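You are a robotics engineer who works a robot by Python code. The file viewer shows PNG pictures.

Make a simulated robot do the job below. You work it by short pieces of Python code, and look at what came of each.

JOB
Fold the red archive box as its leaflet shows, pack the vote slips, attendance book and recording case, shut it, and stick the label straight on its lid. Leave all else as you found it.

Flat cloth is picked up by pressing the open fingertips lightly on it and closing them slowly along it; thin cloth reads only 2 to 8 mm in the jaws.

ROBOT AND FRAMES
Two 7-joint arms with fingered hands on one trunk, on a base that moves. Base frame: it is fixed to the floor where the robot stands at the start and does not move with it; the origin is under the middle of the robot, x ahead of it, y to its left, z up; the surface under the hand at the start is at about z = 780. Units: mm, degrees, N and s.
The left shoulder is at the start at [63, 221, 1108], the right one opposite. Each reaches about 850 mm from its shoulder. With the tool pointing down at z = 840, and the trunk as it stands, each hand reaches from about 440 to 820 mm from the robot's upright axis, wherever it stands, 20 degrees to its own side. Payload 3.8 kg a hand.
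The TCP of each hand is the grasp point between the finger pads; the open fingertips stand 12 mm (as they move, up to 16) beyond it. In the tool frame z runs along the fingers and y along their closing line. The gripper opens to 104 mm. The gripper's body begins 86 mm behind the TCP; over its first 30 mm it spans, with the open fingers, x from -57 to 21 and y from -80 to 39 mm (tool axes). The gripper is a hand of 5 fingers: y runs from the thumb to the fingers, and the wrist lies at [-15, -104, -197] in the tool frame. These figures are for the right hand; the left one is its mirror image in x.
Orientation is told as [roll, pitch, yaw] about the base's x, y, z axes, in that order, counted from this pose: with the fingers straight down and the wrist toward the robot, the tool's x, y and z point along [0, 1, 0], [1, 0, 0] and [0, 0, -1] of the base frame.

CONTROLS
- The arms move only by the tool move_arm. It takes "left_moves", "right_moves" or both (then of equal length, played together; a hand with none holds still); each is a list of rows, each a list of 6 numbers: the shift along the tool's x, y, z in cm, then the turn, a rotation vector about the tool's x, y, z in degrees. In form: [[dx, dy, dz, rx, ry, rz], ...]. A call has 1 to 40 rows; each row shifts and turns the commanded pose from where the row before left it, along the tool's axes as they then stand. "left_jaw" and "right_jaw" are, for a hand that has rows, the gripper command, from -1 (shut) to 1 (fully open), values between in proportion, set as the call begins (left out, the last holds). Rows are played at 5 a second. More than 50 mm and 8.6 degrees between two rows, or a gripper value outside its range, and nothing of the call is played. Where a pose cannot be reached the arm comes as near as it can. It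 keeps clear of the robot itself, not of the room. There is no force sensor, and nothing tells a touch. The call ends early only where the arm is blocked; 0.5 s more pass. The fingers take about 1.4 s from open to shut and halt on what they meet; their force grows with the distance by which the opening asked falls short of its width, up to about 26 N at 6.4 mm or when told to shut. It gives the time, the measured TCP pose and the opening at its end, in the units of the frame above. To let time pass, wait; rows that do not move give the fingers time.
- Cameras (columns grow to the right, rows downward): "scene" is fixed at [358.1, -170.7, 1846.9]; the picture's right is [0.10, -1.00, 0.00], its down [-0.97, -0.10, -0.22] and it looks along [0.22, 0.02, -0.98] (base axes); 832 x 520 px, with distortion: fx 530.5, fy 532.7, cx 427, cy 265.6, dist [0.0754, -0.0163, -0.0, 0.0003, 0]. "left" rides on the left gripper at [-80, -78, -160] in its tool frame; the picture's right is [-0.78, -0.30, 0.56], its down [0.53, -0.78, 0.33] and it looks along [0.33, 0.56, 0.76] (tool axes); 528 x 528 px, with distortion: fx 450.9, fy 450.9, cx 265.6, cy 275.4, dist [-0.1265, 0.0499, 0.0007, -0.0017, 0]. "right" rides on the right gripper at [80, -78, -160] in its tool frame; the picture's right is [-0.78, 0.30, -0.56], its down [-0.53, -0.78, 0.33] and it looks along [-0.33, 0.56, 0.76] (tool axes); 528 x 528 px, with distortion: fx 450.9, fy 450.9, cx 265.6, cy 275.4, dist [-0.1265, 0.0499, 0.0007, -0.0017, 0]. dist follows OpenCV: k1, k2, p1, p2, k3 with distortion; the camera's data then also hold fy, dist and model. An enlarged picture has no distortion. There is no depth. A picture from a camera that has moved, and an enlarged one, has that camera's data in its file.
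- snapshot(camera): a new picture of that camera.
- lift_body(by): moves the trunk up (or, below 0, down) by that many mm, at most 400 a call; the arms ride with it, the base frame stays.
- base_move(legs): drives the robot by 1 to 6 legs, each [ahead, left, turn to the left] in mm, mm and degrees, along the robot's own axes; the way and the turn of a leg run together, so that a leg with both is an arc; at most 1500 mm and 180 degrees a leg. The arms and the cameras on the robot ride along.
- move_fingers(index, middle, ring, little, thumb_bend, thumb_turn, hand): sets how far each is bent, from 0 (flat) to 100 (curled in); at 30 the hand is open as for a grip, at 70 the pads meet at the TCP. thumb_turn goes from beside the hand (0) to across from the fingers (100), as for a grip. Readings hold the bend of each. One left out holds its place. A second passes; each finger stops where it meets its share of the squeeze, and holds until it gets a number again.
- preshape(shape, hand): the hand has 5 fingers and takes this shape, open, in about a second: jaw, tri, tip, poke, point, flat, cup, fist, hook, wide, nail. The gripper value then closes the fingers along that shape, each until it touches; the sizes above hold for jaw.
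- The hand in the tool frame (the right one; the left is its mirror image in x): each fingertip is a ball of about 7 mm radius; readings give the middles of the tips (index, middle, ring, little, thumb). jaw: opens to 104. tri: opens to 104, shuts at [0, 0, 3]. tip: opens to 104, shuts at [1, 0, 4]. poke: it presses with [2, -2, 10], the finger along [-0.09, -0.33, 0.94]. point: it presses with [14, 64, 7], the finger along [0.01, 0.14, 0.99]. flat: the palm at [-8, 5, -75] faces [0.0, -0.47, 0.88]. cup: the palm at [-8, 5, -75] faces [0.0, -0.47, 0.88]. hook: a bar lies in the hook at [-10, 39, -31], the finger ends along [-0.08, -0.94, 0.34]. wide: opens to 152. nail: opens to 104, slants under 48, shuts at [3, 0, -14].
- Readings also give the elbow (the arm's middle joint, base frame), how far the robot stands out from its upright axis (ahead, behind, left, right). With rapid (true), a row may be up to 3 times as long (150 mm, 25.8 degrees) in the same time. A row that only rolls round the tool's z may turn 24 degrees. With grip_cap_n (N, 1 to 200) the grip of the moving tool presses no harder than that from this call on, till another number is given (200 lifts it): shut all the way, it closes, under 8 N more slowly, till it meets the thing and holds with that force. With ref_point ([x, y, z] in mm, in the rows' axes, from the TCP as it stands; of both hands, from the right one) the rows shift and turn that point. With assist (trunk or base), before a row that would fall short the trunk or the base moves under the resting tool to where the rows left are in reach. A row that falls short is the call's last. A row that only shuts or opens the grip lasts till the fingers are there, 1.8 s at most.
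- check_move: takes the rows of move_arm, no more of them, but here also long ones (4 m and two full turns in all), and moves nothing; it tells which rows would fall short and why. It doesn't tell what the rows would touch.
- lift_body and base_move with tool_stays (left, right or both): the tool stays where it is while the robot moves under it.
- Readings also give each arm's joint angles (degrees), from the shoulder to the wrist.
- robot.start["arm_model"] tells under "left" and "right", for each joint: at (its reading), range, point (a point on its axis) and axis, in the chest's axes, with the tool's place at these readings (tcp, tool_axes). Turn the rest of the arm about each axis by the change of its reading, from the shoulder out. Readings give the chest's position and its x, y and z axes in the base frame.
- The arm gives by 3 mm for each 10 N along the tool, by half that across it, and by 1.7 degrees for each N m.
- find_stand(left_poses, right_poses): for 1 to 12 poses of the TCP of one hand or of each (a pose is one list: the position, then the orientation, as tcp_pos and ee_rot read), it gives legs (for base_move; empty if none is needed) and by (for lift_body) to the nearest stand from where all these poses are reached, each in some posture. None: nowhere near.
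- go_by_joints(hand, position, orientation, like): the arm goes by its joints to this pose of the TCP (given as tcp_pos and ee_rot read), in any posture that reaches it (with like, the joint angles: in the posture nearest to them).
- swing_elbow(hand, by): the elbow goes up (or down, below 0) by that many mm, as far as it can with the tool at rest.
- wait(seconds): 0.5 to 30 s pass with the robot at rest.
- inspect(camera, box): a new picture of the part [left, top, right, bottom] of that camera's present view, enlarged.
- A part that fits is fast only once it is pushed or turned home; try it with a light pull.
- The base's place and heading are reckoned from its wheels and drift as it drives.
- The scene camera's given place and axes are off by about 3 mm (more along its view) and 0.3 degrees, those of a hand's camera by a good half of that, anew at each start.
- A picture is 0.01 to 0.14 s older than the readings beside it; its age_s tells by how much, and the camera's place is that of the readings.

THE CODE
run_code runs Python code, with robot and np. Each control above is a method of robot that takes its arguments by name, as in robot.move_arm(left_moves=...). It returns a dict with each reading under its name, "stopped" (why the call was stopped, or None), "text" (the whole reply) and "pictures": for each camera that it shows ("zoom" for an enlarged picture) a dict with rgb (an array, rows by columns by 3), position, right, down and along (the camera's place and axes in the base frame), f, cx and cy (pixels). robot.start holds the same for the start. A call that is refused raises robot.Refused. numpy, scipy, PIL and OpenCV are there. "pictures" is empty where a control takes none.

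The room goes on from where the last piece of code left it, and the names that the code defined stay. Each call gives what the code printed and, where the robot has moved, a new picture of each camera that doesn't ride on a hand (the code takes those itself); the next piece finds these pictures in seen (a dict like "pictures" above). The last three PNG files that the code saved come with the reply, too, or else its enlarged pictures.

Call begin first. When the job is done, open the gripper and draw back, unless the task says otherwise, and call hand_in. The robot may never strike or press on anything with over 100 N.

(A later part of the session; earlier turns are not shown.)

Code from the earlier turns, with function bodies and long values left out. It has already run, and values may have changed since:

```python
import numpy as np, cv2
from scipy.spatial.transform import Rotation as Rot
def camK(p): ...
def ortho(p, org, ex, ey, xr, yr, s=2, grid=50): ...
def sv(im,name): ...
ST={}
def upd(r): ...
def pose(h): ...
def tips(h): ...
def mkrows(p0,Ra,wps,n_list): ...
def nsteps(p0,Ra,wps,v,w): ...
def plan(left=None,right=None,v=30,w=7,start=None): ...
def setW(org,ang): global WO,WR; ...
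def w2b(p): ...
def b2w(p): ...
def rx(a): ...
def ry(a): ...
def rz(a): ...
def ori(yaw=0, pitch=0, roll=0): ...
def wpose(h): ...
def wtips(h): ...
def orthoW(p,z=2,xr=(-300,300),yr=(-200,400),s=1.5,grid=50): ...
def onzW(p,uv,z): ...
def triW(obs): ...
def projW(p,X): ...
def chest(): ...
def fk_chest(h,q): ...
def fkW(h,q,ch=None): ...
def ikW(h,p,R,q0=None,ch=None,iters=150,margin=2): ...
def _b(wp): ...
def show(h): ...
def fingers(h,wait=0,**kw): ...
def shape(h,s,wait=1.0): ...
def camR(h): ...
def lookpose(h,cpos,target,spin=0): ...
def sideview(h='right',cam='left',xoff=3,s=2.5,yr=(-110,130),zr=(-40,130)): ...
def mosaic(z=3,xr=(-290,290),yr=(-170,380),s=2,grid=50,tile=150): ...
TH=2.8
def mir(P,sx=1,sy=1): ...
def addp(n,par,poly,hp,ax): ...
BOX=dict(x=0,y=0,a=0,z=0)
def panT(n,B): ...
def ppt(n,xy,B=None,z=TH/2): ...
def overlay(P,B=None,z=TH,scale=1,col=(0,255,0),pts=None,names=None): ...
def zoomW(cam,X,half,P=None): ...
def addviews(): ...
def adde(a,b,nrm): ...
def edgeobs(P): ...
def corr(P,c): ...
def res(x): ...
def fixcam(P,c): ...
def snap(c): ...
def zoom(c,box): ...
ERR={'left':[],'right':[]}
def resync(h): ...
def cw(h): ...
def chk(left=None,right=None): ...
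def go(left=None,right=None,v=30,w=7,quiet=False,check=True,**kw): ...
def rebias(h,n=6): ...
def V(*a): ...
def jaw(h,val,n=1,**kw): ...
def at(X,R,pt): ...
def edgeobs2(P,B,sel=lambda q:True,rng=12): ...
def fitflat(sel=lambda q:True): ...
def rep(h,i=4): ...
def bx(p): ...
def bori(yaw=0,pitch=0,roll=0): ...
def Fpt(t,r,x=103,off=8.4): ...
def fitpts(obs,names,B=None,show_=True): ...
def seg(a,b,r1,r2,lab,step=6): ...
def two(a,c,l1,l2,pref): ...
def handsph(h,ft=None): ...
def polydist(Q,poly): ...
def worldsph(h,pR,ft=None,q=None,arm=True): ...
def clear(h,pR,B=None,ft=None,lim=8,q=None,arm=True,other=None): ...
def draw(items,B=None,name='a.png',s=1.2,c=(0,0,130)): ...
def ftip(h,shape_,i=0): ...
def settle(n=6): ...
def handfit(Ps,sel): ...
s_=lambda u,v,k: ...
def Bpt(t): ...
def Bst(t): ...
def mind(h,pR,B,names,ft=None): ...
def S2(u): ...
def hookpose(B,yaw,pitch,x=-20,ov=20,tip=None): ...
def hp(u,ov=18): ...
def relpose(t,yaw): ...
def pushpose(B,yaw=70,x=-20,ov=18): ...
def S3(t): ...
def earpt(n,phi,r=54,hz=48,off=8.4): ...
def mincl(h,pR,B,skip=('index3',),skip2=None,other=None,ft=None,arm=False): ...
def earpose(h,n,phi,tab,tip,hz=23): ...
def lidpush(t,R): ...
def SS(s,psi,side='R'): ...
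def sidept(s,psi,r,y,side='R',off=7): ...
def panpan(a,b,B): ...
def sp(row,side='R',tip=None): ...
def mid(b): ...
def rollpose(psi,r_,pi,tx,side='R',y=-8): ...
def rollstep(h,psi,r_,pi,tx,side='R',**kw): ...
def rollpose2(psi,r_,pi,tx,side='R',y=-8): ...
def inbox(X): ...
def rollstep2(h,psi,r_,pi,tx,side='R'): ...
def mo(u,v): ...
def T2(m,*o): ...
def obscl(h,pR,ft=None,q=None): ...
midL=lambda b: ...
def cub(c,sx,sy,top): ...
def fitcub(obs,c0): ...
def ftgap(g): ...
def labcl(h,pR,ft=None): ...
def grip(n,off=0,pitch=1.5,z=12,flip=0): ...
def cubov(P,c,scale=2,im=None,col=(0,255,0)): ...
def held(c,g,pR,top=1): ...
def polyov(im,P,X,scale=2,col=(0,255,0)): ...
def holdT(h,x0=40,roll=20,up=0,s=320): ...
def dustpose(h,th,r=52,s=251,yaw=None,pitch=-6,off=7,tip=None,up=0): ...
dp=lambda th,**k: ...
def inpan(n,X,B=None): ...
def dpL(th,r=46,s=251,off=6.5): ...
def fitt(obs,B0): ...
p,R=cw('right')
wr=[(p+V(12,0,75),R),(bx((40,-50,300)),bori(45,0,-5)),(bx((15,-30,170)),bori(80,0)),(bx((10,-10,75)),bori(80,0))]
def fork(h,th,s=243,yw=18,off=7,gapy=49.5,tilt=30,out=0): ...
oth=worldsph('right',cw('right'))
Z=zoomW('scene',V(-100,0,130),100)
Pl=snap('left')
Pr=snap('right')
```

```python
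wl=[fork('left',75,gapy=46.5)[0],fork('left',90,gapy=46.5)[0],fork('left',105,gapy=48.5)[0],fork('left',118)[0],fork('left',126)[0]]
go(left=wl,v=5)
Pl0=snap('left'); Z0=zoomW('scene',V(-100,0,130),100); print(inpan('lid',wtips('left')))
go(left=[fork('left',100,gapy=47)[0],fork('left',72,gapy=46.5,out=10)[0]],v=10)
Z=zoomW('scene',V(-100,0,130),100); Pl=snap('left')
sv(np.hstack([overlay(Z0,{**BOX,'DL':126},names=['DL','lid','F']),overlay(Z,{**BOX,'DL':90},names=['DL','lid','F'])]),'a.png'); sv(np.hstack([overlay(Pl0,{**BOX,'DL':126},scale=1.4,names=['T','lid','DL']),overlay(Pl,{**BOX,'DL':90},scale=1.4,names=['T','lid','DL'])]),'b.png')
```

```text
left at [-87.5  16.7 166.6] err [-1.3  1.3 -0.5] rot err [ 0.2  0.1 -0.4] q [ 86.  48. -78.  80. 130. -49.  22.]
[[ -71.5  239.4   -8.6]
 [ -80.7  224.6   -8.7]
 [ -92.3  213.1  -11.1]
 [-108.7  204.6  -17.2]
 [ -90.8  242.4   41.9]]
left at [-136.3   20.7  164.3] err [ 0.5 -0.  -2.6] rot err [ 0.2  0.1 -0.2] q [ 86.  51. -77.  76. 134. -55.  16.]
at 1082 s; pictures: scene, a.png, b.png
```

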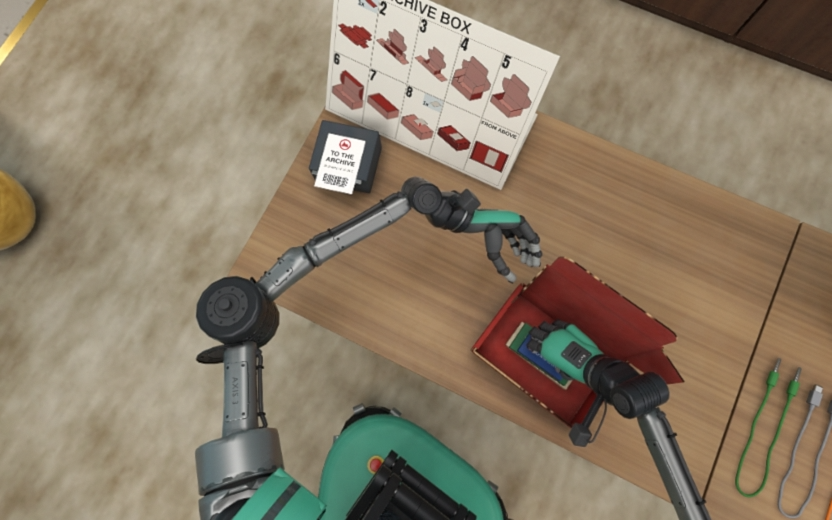

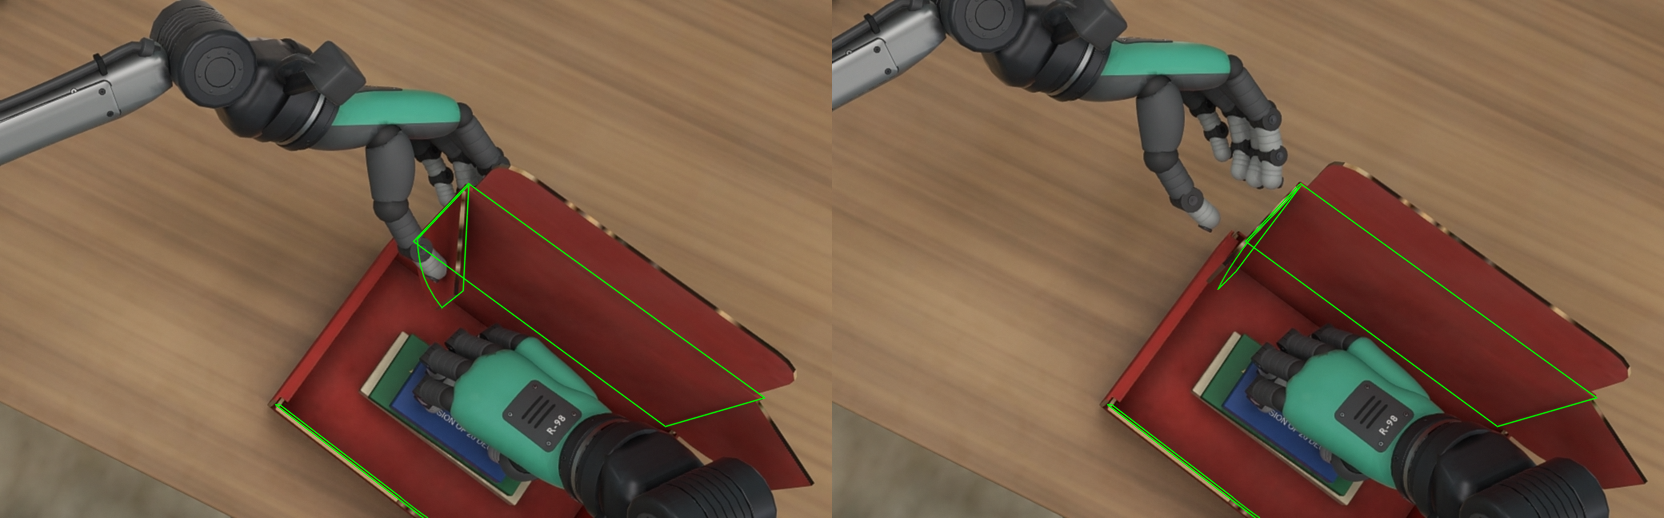

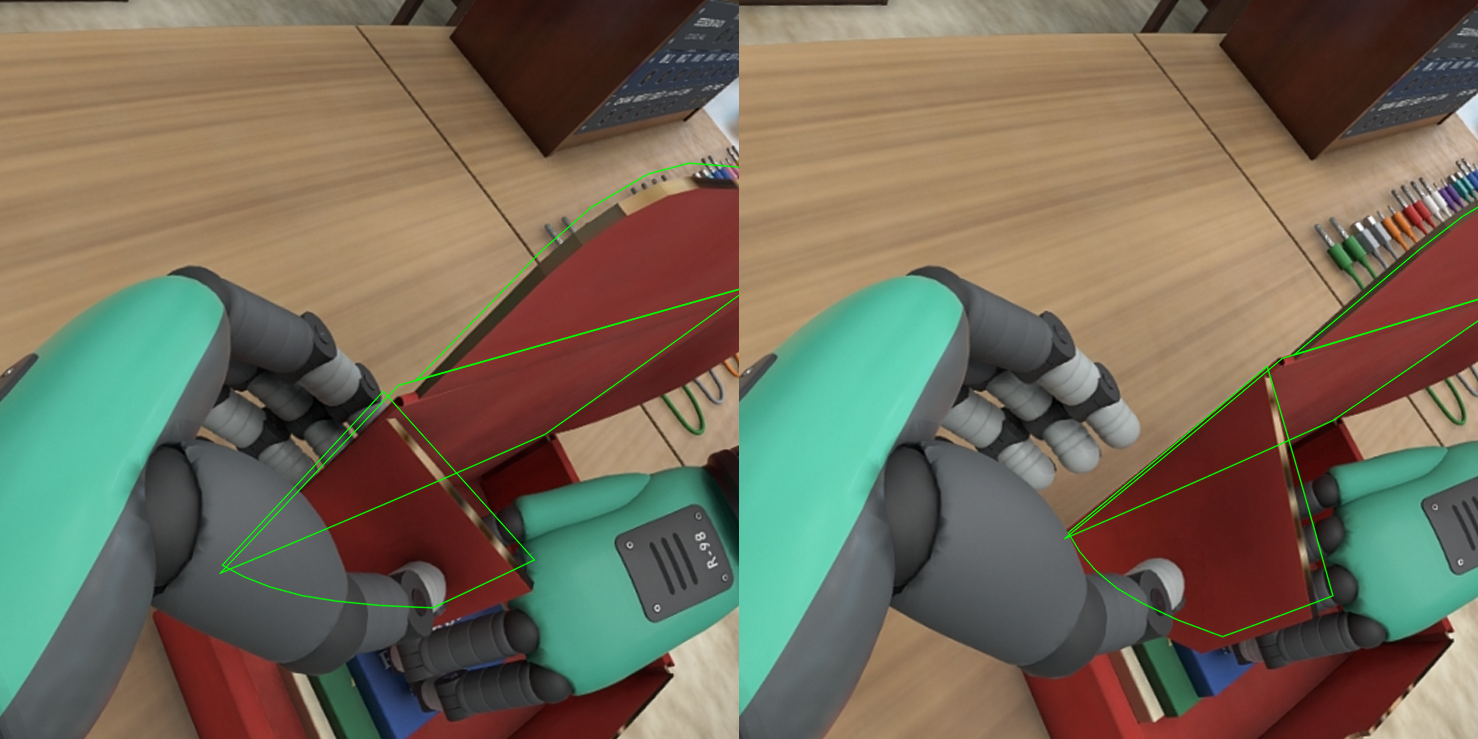

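```python
wl=[fork('left',90,gapy=46.5)[0],fork('left',105,gapy=47.5)[0],fork('left',120,gapy=48.5)[0],fork('left',133,gapy=48.5)[0]]
print(clear('left',wl[-1],{**BOX,'DL':130},lim=8,other=worldsph('right',wpose('right'))), np.linalg.norm(worldsph('right',wpose('right'))[0]-ppt('DL',(-172,213.5),{**BOX,'DL':130}),axis=1).min())
go(left=wl,v=6)
go(left=[fork('left',100,gapy=47)[0],fork('left',72,gapy=46.5,out=10)[0]],v=10)
Z=zoomW('scene',V(-100,0,130),100); Pl=snap('left')
sv(overlay(Z,{**BOX,'DL':90},names=['DL','lid','F'],scale=1.5),'a.png'); sv(overlay(Pl,{**BOX,'DL':90},scale=1.8,names=['T','lid','DL']),'b.png')
```

```text
DL/thumb3:-2 lid/index3:1 lid/middle3:1 lid/ring3:3  q[87, 48, -80, 81, 131, -48, 23] 42.636269041657336
left at [-79.8  15.4 167.3] err [ 0.3 -0.6  0.1] rot err [ 0.3 -0.1 -0.4] q [ 87.  48. -80.  80. 131. -48.  23.]
left at [-137.4   20.8  168.6] err [-0.1 -0.5  0.6] rot err [ 0.2 -0.  -0.3] q [ 85.  51. -76.  76. 133. -55.  17.]
at 1086 s; pictures: scene, a.png, b.png
```

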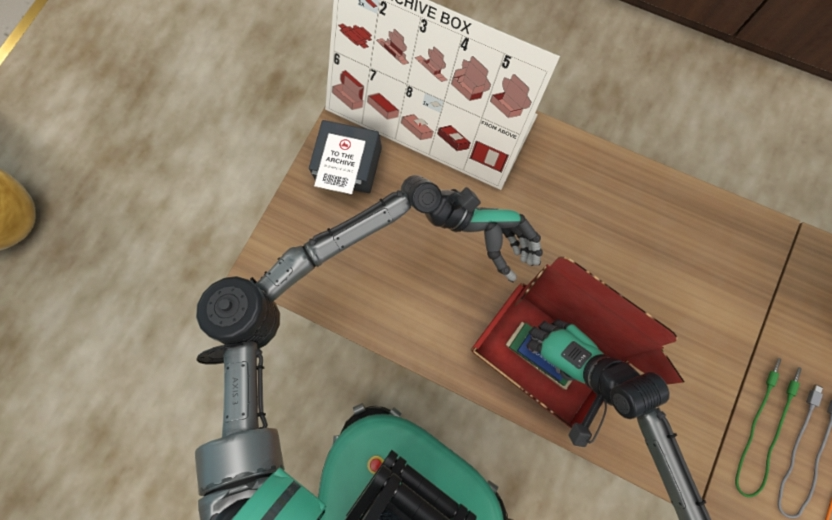

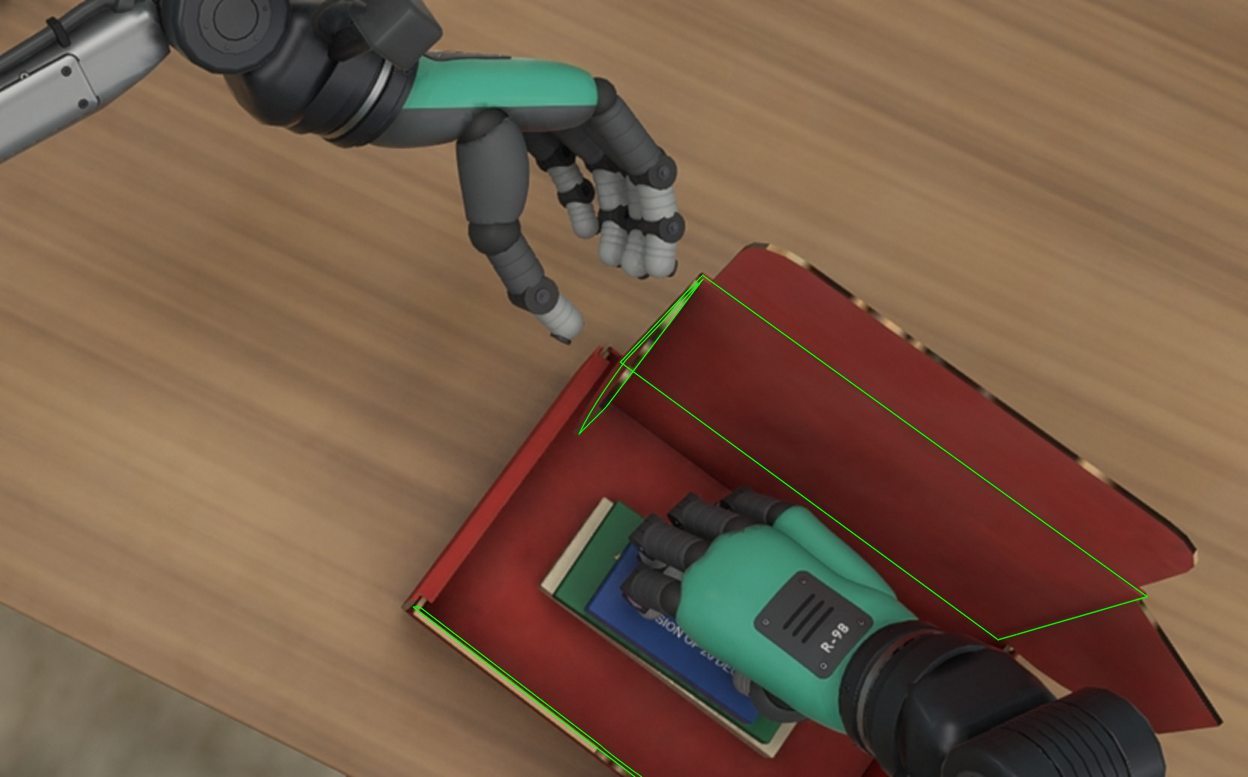

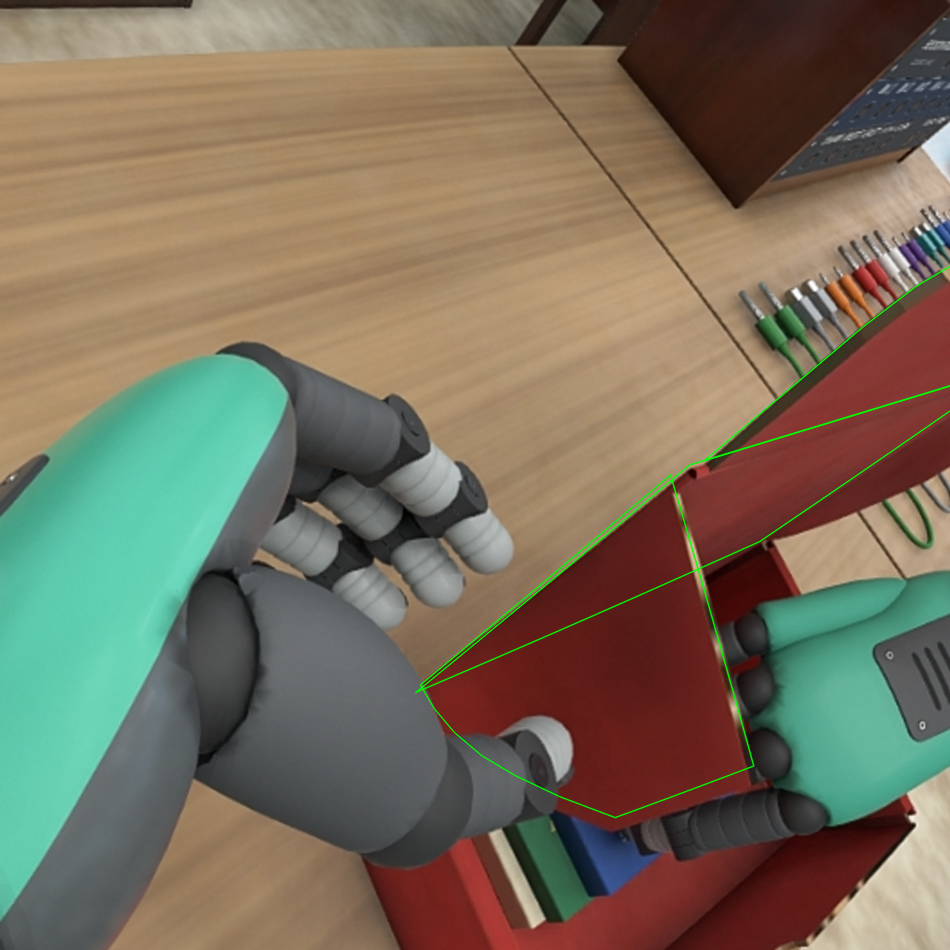

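```python
BOX.update(DL=89)
go(left=fork('left',70,out=70)[0],v=20)
wr=[(bx((6,-10,85)),bori(84,0)),(bx((20,-40,150)),bori(70,0)),(V(240,-110,200),ori(25,0))]
for w_ in wr: print(clear('right',w_,lim=15))
go(right=wr,v=25)
shape('right','point'); print(ST['right_bend'],ST['right_fingertips'])
wl=[(V(-190,-40,290),ori(-20,0,35)),(bx((-80,20,335)),bori(0,-3,22)),holdT('left',up=72)]
oth=worldsph('right',cw('right'))
p0_,Ra_=cw('left')
for w_ in wl:
    for t in (0.33,0.66,1):
        Rm=Rot.from_rotvec(Rot.from_matrix(w_[1]@Ra_.T).as_rotvec()*t).as_matrix()@Ra_; pp=(p0_+(w_[0]-p0_)*t,Rm)
        print(clear('left',pp,lim=20,other=oth),labcl('left',pp)['leaf'])
    p0_,Ra_=w_
print(chk(wl))
```

```text
left at [-199.1   18.8  166.1] err [ 1.   1.2 -0.4] rot err [ 0.2 -0.  -0.3] q [ 84.  55. -75.  71. 137. -62.  10.]
  q[82, 37, -74, 96, 93, -63, -29]
  q[88, 44, -72, 111, 87, -64, -4]
  q[89, 83, -64, 127, 85, -67, 20]
right at [ 237.8 -112.1  200.7] err [-2.2 -2.1  0.7] rot err [0.2 0.1 0. ] q [ 87.  83. -63. 127.  85. -67.  21.]
[28.0, 100.0, 100.0, 100.0, 99.0, 87.0] [[12.9, 63.0, -0.2], [-10.0, -6.8, -57.2], [-25.1, -9.3, -62.7], [-37.2, -9.8, -66.5], [18.3, 31.1, -27.1]]
  q[90, 61, -76, 83, 130, -59, 15] (109, 'palm')
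  q[97, 65, -76, 92, 122, -60, 19] (131, 'palm')
  q[104, 67, -75, 99, 115, -62, 23] (164, 'ring1')
  q[110, 62, -78, 103, 105, -63, 38] (181, 'ring1')
  q[116, 56, -82, 104, 97, -67, 52] (202, 'ring1')
  q[122, 47, -84, 102, 91, -72, 64] (229, 'ring1')
  q[123, 38, -88, 95, 91, -70, 64] (238, 'little2')
T/ring3:18 T/middle3:19  q[123, 29, -90, 85, 91, -69, 64] (252, 'little1')
  q[123, 19, -92, 73, 93, -68, 61] (271, 'palm')
every row is in reach
at 1094 s; pictures: scene
```

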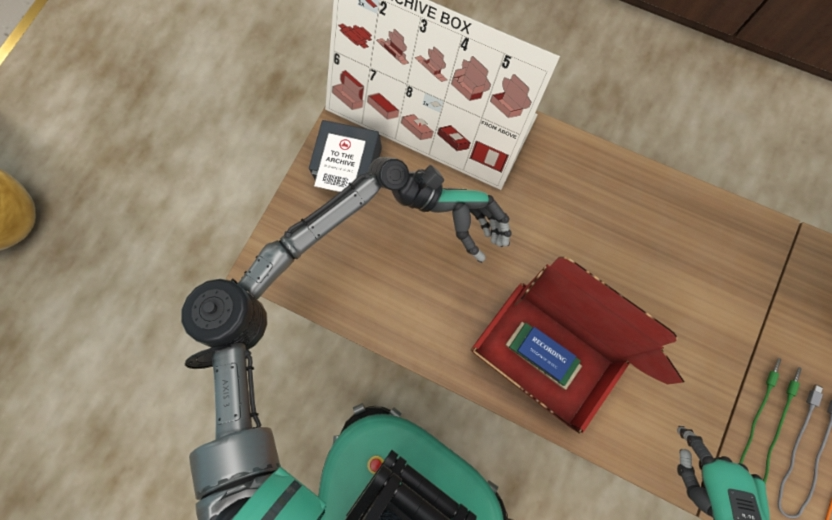

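```python
fingers('right',thumb_bend=100,thumb_turn=100); fingers('right',thumb_bend=100,thumb_turn=100); print(ST['right_fingertips'])
go(left=wl,v=25)
go(left=holdT('left',x0=45,s=314),v=14)
print(inpan('T',wtips('left')))
jaw('left',-1,n=4); print(ST['left_fingertips'])
oth=worldsph('left',cw('left'))
tipR=V(*ST['right_fingertips'][0])
dp=lambda th,**k: dustpose('right',th,**{'r':48,'s':253,'pitch':-14,'tip':tipR,**k})
wr=[dp(-20,r=105,up=20),dp(-20,r=55),dp(-8)]
for w_ in wr: print(np.round(w_[0]),clear('right',w_,lim=14,other=oth))
go(right=wr,v=20)
Z=zoomW('scene',V(30,-10,120),120); sv(overlay(Z,scale=1.5),'a.png'); Pl=snap('left');Pr=snap('right')
sv(np.hstack([overlay(P_,scale=1.4,names=['T','lid','DL','DR','SR']) for P_ in(Pl,Pr)]),'b.png')
```

```text
[[12.9, 63.0, -0.2], [-10.0, -6.8, -57.2], [-25.1, -9.3, -62.7], [-37.2, -9.8, -66.5], [11.0, 35.8, -33.7]]
left at [ 39.1  38.8 318. ] err [ 0.8 -0.5 -1.8] rot err [ 0.1  0.1 -0.4] q [117.  19. -83.  74.  85. -72.  61.]
left at [ 44.6  32.6 240.6] err [ 1.6  0.2 -1.5] rot err [ 0.3 -0.1 -0.5] q [112.  22. -88.  82.  80. -65.  68.]
[[ 53.2 314.8 -24.6]
 [ 37.9 307.9 -25.4]
 [ 21.4 307.  -26.9]
 [  3.  312.3 -30.2]
 [ 45.6 312.3  26.6]]
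[[-7.2, 4.2, 3.5], [12.0, 3.8, 3.7], [28.6, 2.3, -0.5], [42.6, 1.2, -12.2], [1.1, -7.8, 2.2]]
[241.  14. 210.]   q[96, 51, -67, 86, 81, -87, 10]
[193.  -2. 191.] DR/thumb2:12 DR/thumb3:12  q[94, 49, -68, 92, 79, -85, 18]
[190. -13. 192.] DR/index2:12 DR/thumb3:12 DR/index3:13  q[94, 50, -68, 95, 79, -86, 20]
right at [189.  -14.3 192.6] err [-1.4 -1.1  0.4] rot err [ 0.1 -0.3 -0.1] q [ 96.  51. -70.  96.  80. -85.  20.]
at 1107 s; pictures: scene, a.png, b.png
```

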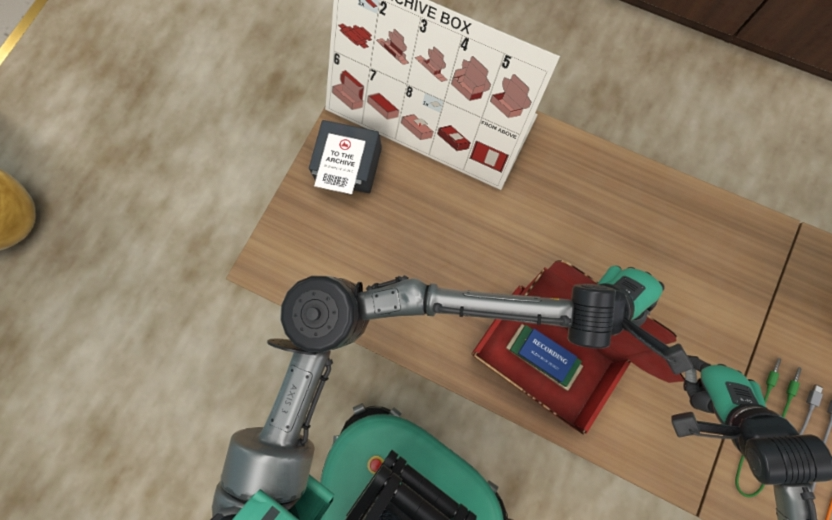

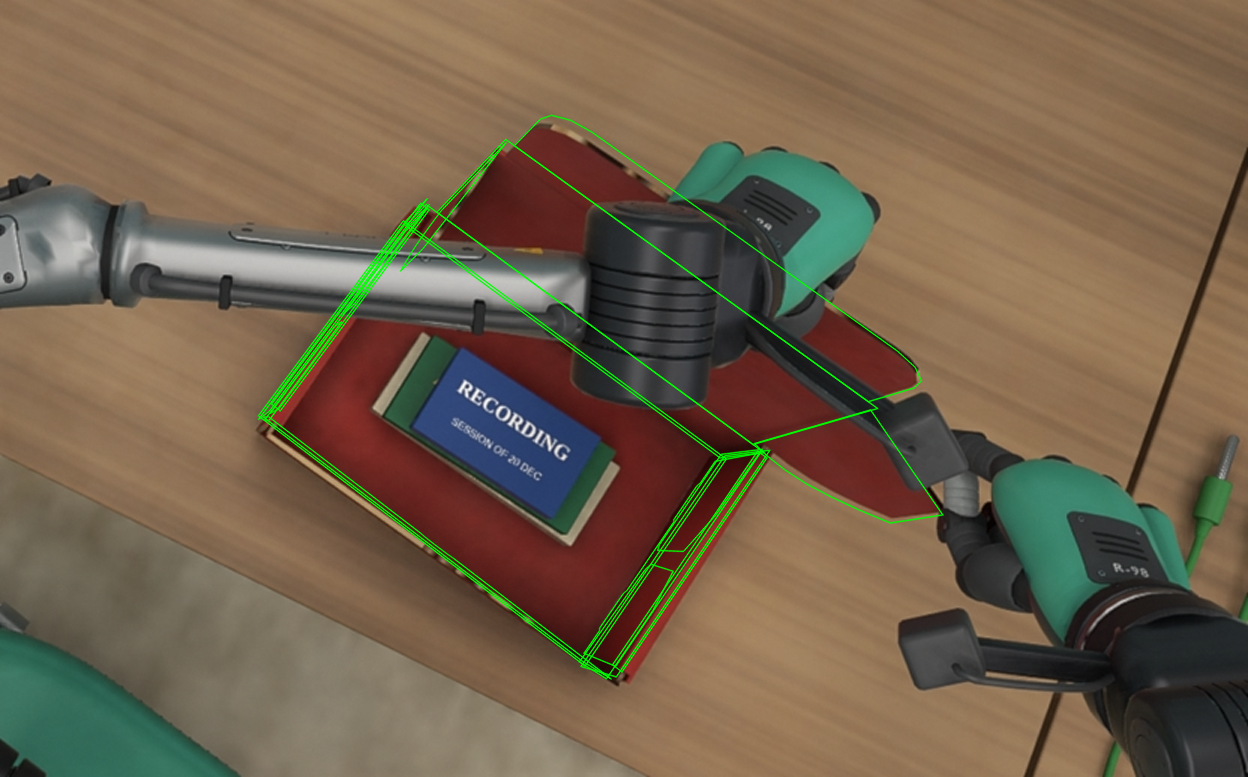

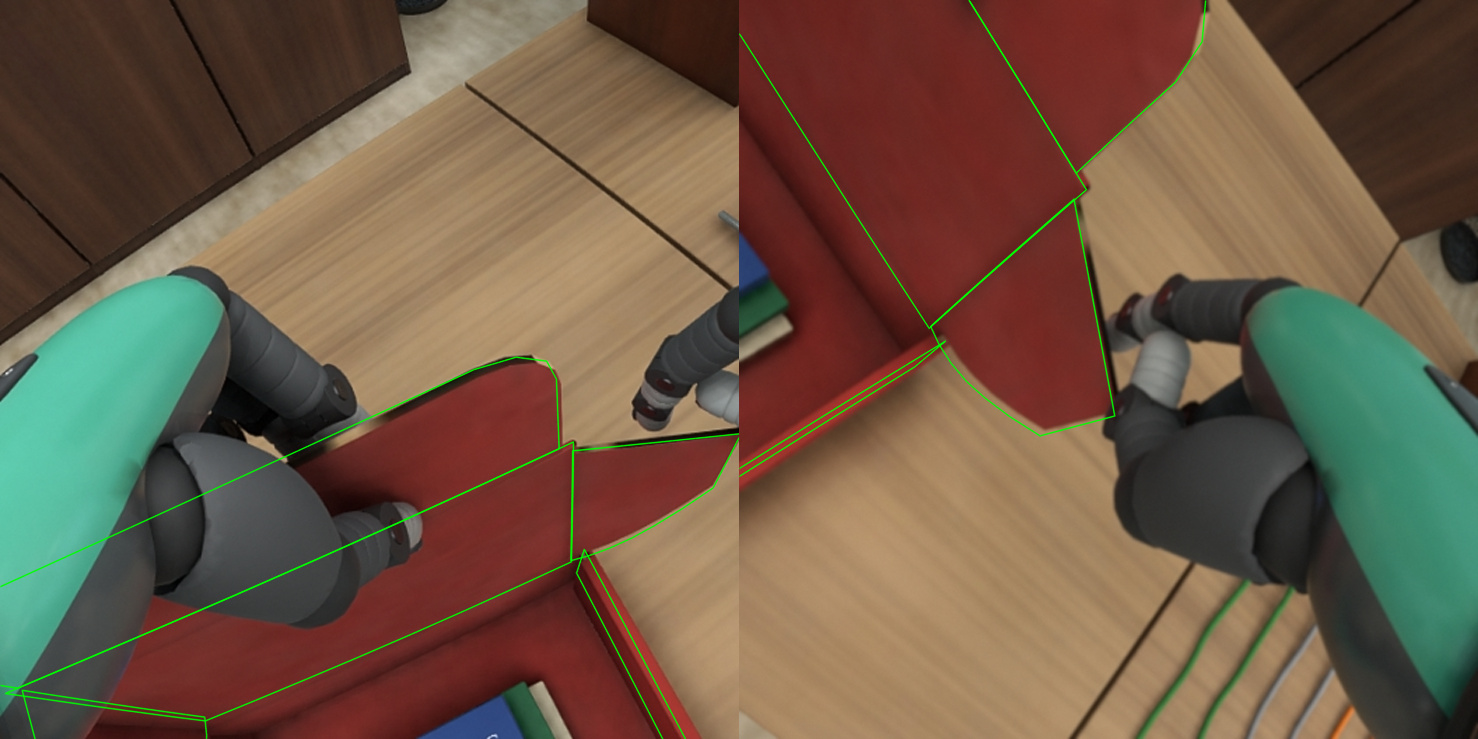

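```python
for th in (45,75,100,110): print(th,clear('right',dp(th),{**BOX,'DR':th},lim=16,other=oth))
sh=lambda pR,d:(pR[0]+V(*d),pR[1])
go(right=[dp(12),sh(dp(28),(0,-2,0)),sh(dp(45),(0,-4,0)),sh(dp(60),(0,-6,0)),sh(dp(75),(0,-6,0))],v=6)
Bt={**BOX,'DR':75}
Z=zoomW('scene',V(30,-10,120),120); sv(overlay(Z,Bt,scale=1.5),'a.png'); Pl=snap('left');Pr=snap('right')
sv(np.hstack([overlay(P_,Bt,scale=1.4,names=['T','lid','DL','DR','SR']) for P_ in(Pl,Pr)]),'b.png')
```

```text
45 DR/index2:-2 DR/index3:-2 DR/index1:14 DR/thumb3:16  q[95, 56, -69, 106, 81, -86, 26]
75 DR/index2:0 DR/index3:0 DR/index1:16  q[95, 55, -69, 110, 81, -87, 30]
100 DR/index3:0 DR/index2:1  q[96, 52, -70, 110, 80, -87, 33]
110 DR/index3:0 DR/index2:1  q[96, 51, -70, 110, 80, -87, 34]
right at [161.7 -77.7 196.8] err [-0.9 -0.4 -0.6] rot err [-0.1 -0.3 -0.4] q [ 96.  56. -70. 111.  81. -87.  31.]
at 1110 s; pictures: scene, a.png, b.png
```

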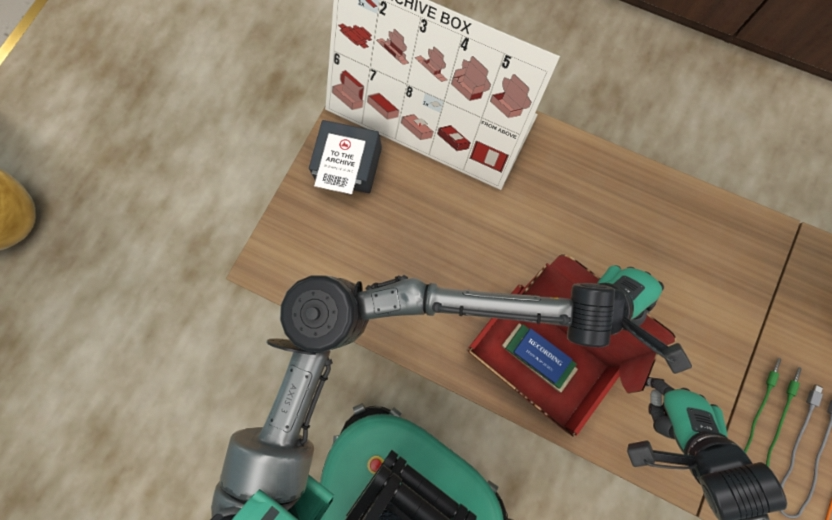

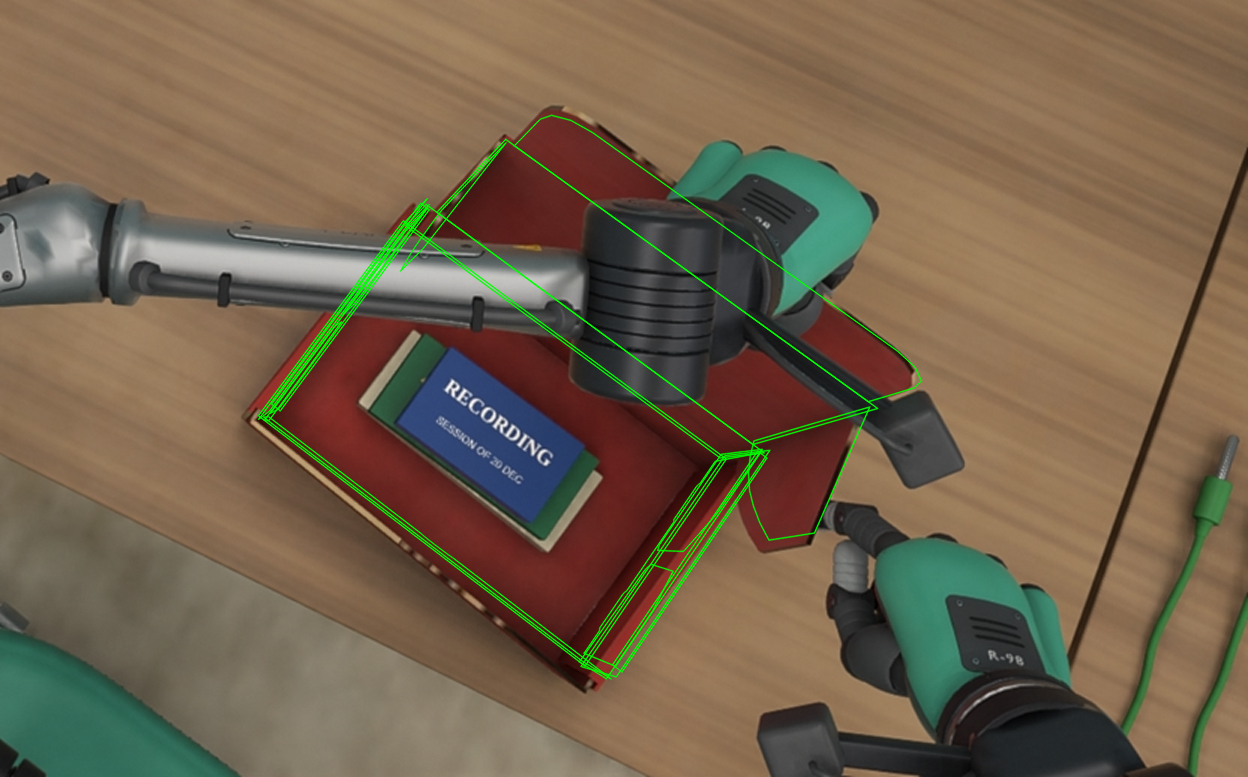

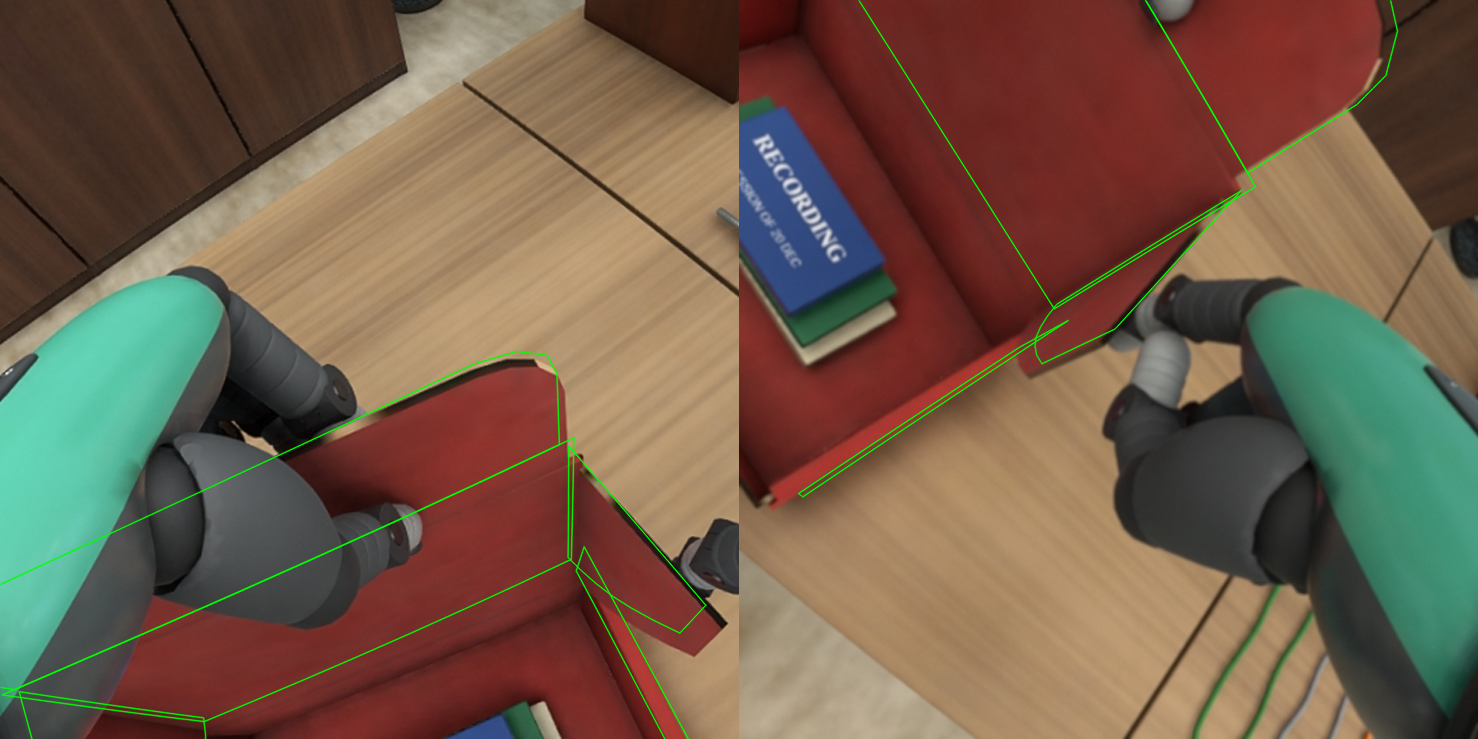

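```python
go(right=[sh(dp(88,r=46),(0,-7,0)),sh(dp(98,r=45),(0,-7,0)),sh(dp(106,r=44),(0,-6,0))],v=6)
Pr0=snap('right')
go(right=[sh(dp(85,r=48),(0,-7,0)),sh(dp(60,r=55),(0,-7,0)),sh(dp(45,r=100),(0,-7,0))],v=12)
jaw('left',-0.2,n=2)
p,R=cw('left')
wl=[(p+V(-15,0,85),R),(bx((-30,-60,305)),bori(-35,0,8)),(bx((-30,-60,200)),bori(-45,0))]
for w_ in wl: print(clear('left',w_,{**BOX,'y':-68,'DR':70},lim=20,other=worldsph('right',cw('right'))))
go(left=wl[:2],v=25)
go(left=(V(-230,-130,230),ori(-60,0)),v=30)
Z=zoomW('scene',V(0,-30,100),120); sv(cv2.resize(Z['rgb'],None,fx=1.5,fy=1.5,interpolation=cv2.INTER_CUBIC),'a.png'); Pl=snap('left');Pr=snap('right')
sv(np.hstack([cv2.resize(P_['rgb'],None,fx=1.4,fy=1.4,interpolation=cv2.INTER_CUBIC) for P_ in(Pl,Pr)]),'b.png')
```

```text
right at [136.1 -76.6 197.6] err [-1.9  0.2  0.2] rot err [ 0.  -0.3 -0.2] q [ 96.  52. -70. 110.  80. -88.  34.]
right at [ 217.  -101.9  199.5] err [-1.  -1.3  0.3] rot err [ 0.1 -0.2 -0.1] q [ 93.  67. -66. 116.  84. -86.  25.]
  q[118, 21, -84, 76, 87, -73, 61]
  q[118, 46, -79, 113, 95, -71, 37]
  q[111, 48, -89, 120, 83, -61, 30]
left at [ -34.6 -116.2  303.2] err [ 1.2 -0.9 -1.8] rot err [ 0.3  0.3 -0.4] q [114.  46. -76. 114.  93. -72.  37.]
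left at [-230.3 -128.6  227.7] err [-0.3  1.4 -2.3] rot err [ 0.4 -0.  -0.2] q [ 97.  79. -69. 118. 110. -70. -20.]
at 1120 s; pictures: scene, a.png, b.png
```

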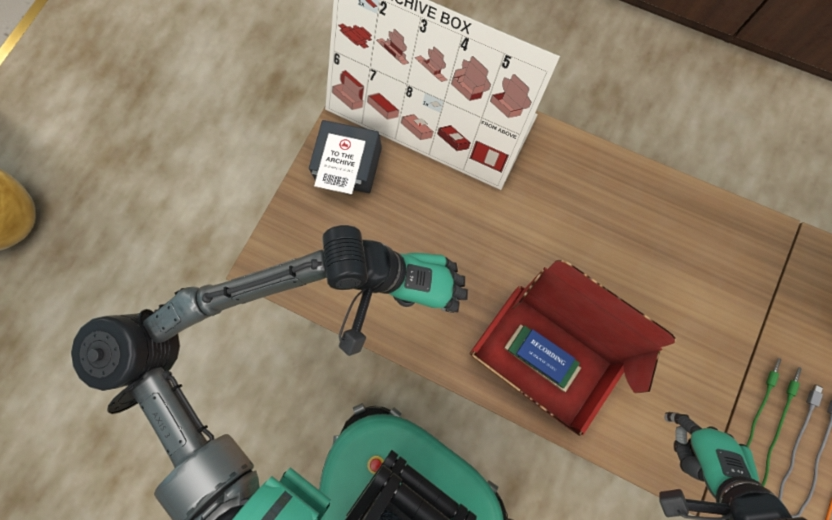

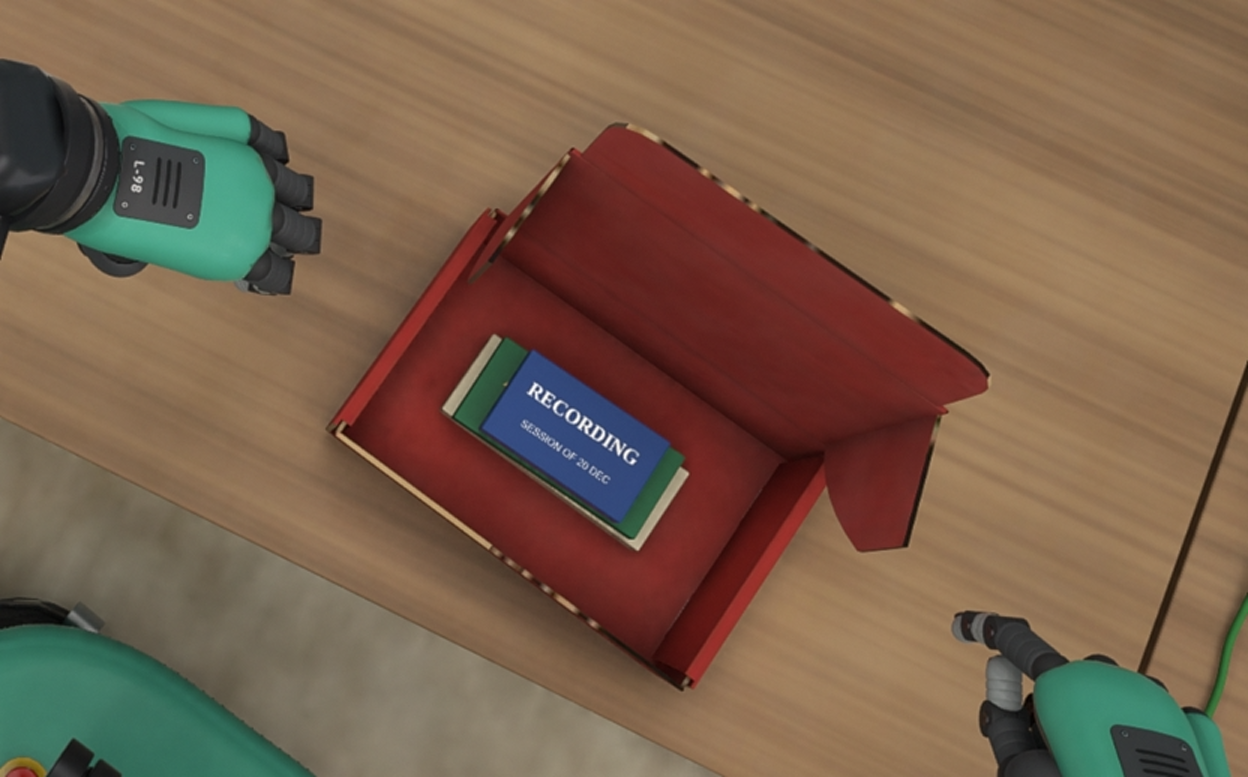

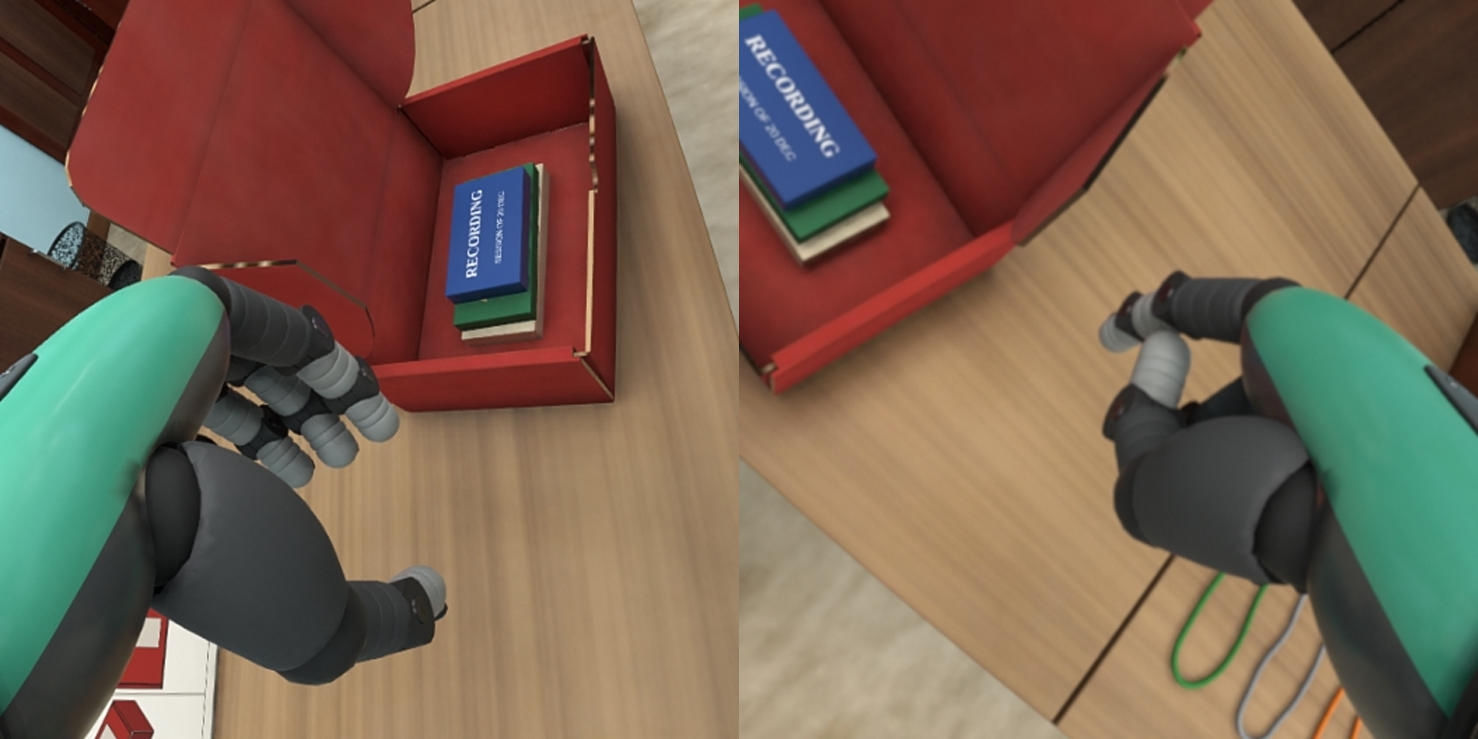

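```python
obs=[(Z,s_(337,432,1.5),'F',(-116.3,-148.3),TH/2),(Z,s_(683,688,1.5),'F',(116.3,-148.3),TH/2),(Z,s_(327,428,1.5),'SL',(-119.3,-77),0),(Z,s_(573,148,1.5),'lid',(-108.8,296.3),TH/2),(Z,s_(947,410,1.5),'lid',(108.8,296.3),TH/2),(Z,s_(908,546,1.5),'DR',(172,267),TH/2),(Z,s_(861,551,1.5),'DR',(172,213.5),TH/2),(Z,s_(497,211,1.5),'B',(-116.3,148.3),TH/2),(Z,s_(470,281,1.5),'DL',(-172,213.5),TH/2),
(Pl,s_(615,401,1.4),'SL',(-119.3,-77),0),(Pl,s_(588,352,1.4),'F',(-116.3,-148.3),TH/2),(Pl,s_(593,38,1.4),'F',(116.3,-148.3),TH/2),(Pl,s_(298,262,1.4),'DL',(-172,267),TH/2),(Pl,s_(172,261,1.4),'lid',(-108.8,296.3),TH/2),(Pl,s_(400,106,1.4),'B',(116.3,148.3),TH/2),(Pr,s_(1200-739,35,1.4),'lid',(108.8,296.3),TH/2),(Pr,s_(1087-739,188,1.4),'DR',(172,267),TH/2),(Pr,s_(1020-739,244,1.4),'DR',(172,213.5),TH/2)]
o=fitpts(obs,['x','y','a','B','lid','DL','DR','F'],{**BOX,'DR':65}); BOX.update(o)
sv(overlay(Z,scale=1.5),'a.png')
for yw in (-45,-60,-70):
    print(yw,clear('left',(bx((-4,-6,57)),bori(yw,0)),{**BOX,'DR':130},lim=25))
```

```text
{'x': -2.9, 'y': -63.7, 'a': -1.0, 'B': 88.8, 'lid': -3.5, 'DL': 90.7, 'DR': 66.6, 'F': 85.4} res mm [-0.6  1.6 -0.3  2.6 -1.6  1.8 -0.2  0.8  1.   1.9 -0.4  1.2  0.   1.7 -1.   0.9 -0.2  1.5 -2.3  1.3 -1.7  0.5 -2.1 -0.2 -2.9  0.2 -1.3  2.3 -3.5  0.   0.6
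 -0.9 -0.3 -0.6  0.4  0.1]
-45 lid/ring1:21 lid/ring2:21 B/little3:22 lid/little3:22 B/little2:23 lid/little2:23 lid/little1:24  q[87, 39, -87, 108, 61, -54, 29]
-60 B/little3:22 lid/little2:22 lid/little3:22 B/little2:23 lid/little1:23 DL/wrist:24  q[87, 39, -86, 104, 76, -51, 5]
-70 DL/wrist:12 B/little3:23 DL/palm:23 lid/little2:23 lid/little3:23 B/little2:24 lid/little1:24  q[86, 38, -84, 100, 85, -52, -12]
at 1120 s; pictures: a.png
```

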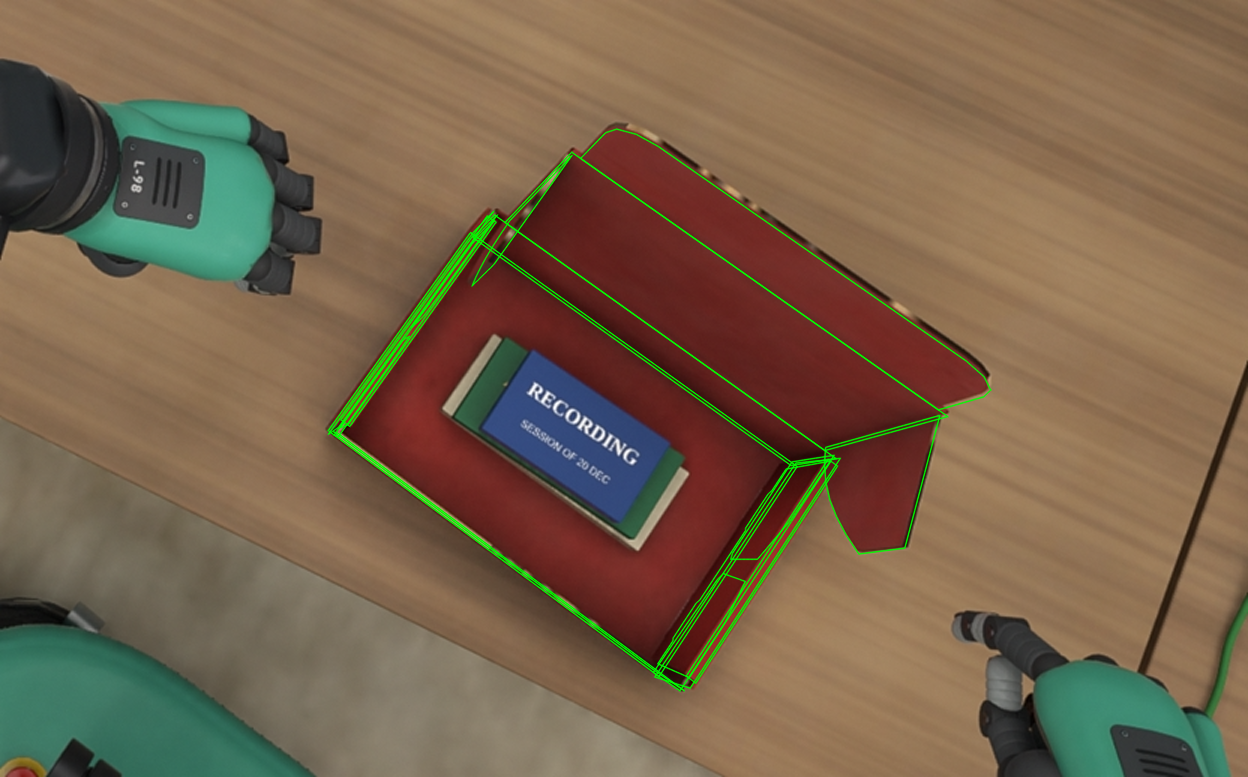

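```python
BOX.update(y=-63.0,x=-3.2)
wl=[(bx((-40,-60,180)),bori(-55,0)),(bx((-8,-15,110)),bori(-60,0)),(bx((-8,-5,64)),bori(-60,0))]
for w_ in wl: print(clear('left',w_,lim=20,other=worldsph('right',cw('right'))))
go(left=wl,v=25)
go(left=(bx((-8,-5,52)),bori(-60,0)),v=6,check=False)
shape('right','jaw'); jaw('right',-0.27,n=3); print(ST['right_shape'],ST['right_finger_gap'],ST['right_fingertips'])
oth=worldsph('left',wpose('left'))
for th,out in ((62,70),(62,8),(90,0),(133,0)):
    pR,r=fork('right',th,out=out,gapy=47); T=pR[0]+np.array(ST['right_fingertips'])@pR[1].T
    print(th,round(r),np.round(pR[0]),np.round(inpan('lid',T[:3])).tolist(),clear('right',pR,{**BOX,'DR':max(th,67)},lim=10,other=oth))
go(right=[fork('right',62,out=70,gapy=47)[0],fork('right',62,out=6,gapy=47)[0]],v=22)
Z=zoomW('scene',V(60,0,130),110); Pr=snap('right')
sv(overlay(Z,scale=1.5),'a.png'); sv(overlay(Pr,scale=1.8,names=['T','lid','DL','DR','SR','F']),'b.png'); print(inpan('lid',wtips('right')))
```

```text
q[97, 50, -78, 121, 83, -63, 16]
  q[91, 41, -83, 108, 80, -56, 6]
  q[87, 39, -85, 104, 77, -52, 4]
left at [ -8.  -68.2  62.8] err [ 3.3 -0.4 -1.2] rot err [ 0.4 -0.1 -0.3] q [ 90.  39. -88. 104.  78. -50.   5.]
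left at [ -9.7 -67.5  56.5] err [1.6 0.4 4.5] rot err [ 0.5 -0.2 -0.1] q [ 89.  39. -89. 104.  77. -49.   4.]
jaw 39.3 [[6.4, 26.4, 4.5], [-11.7, 26.1, 3.9], [-27.1, 26.7, -0.2], [-43.2, 28.8, -11.9], [-0.8, -26.5, 3.0]]
62 48 [202.   6. 168.] [[190.0, 240.0, -10.0], [199.0, 225.0, -10.0], [210.0, 214.0, -12.0]]   q[73, 59, -60, 77, 129, -62, 15]
62 48 [140.   7. 168.] [[128.0, 240.0, -10.0], [137.0, 225.0, -10.0], [148.0, 214.0, -12.0]]   q[73, 55, -60, 83, 123, -56, 23]
90 39 [110.   7. 168.] [[98.0, 240.0, -10.0], [108.0, 225.0, -10.0], [119.0, 214.0, -12.0]] DR/thumb3:0 DR/middle3:3 lid/index3:3 lid/middle3:3 DR/index3:7 DR/ring3:8 lid/ring3:8  q[73, 53, -60, 85, 120, -54, 27]
133 45 [ 77.   8. 168.] [[65.0, 240.0, -10.0], [75.0, 225.0, -10.0], [86.0, 214.0, -12.0]] DR/thumb3:0 lid/index3:3 lid/middle3:3 lid/ring3:5  q[73, 50, -61, 86, 116, -52, 32]
right at [137.4   4.3 167.6] err [-0.5 -2.4  0. ] rot err [ 0.3 -0.   0.4] q [ 72.  55. -60.  83. 123. -56.  23.]
[[125.2 240.3  -7.4]
 [134.9 224.9  -7.4]
 [145.8 213.5  -9.4]
 [162.9 204.8 -15.2]
 [144.6 242.7  42.4]]
at 1132 s; pictures: scene, a.png, b.png
```

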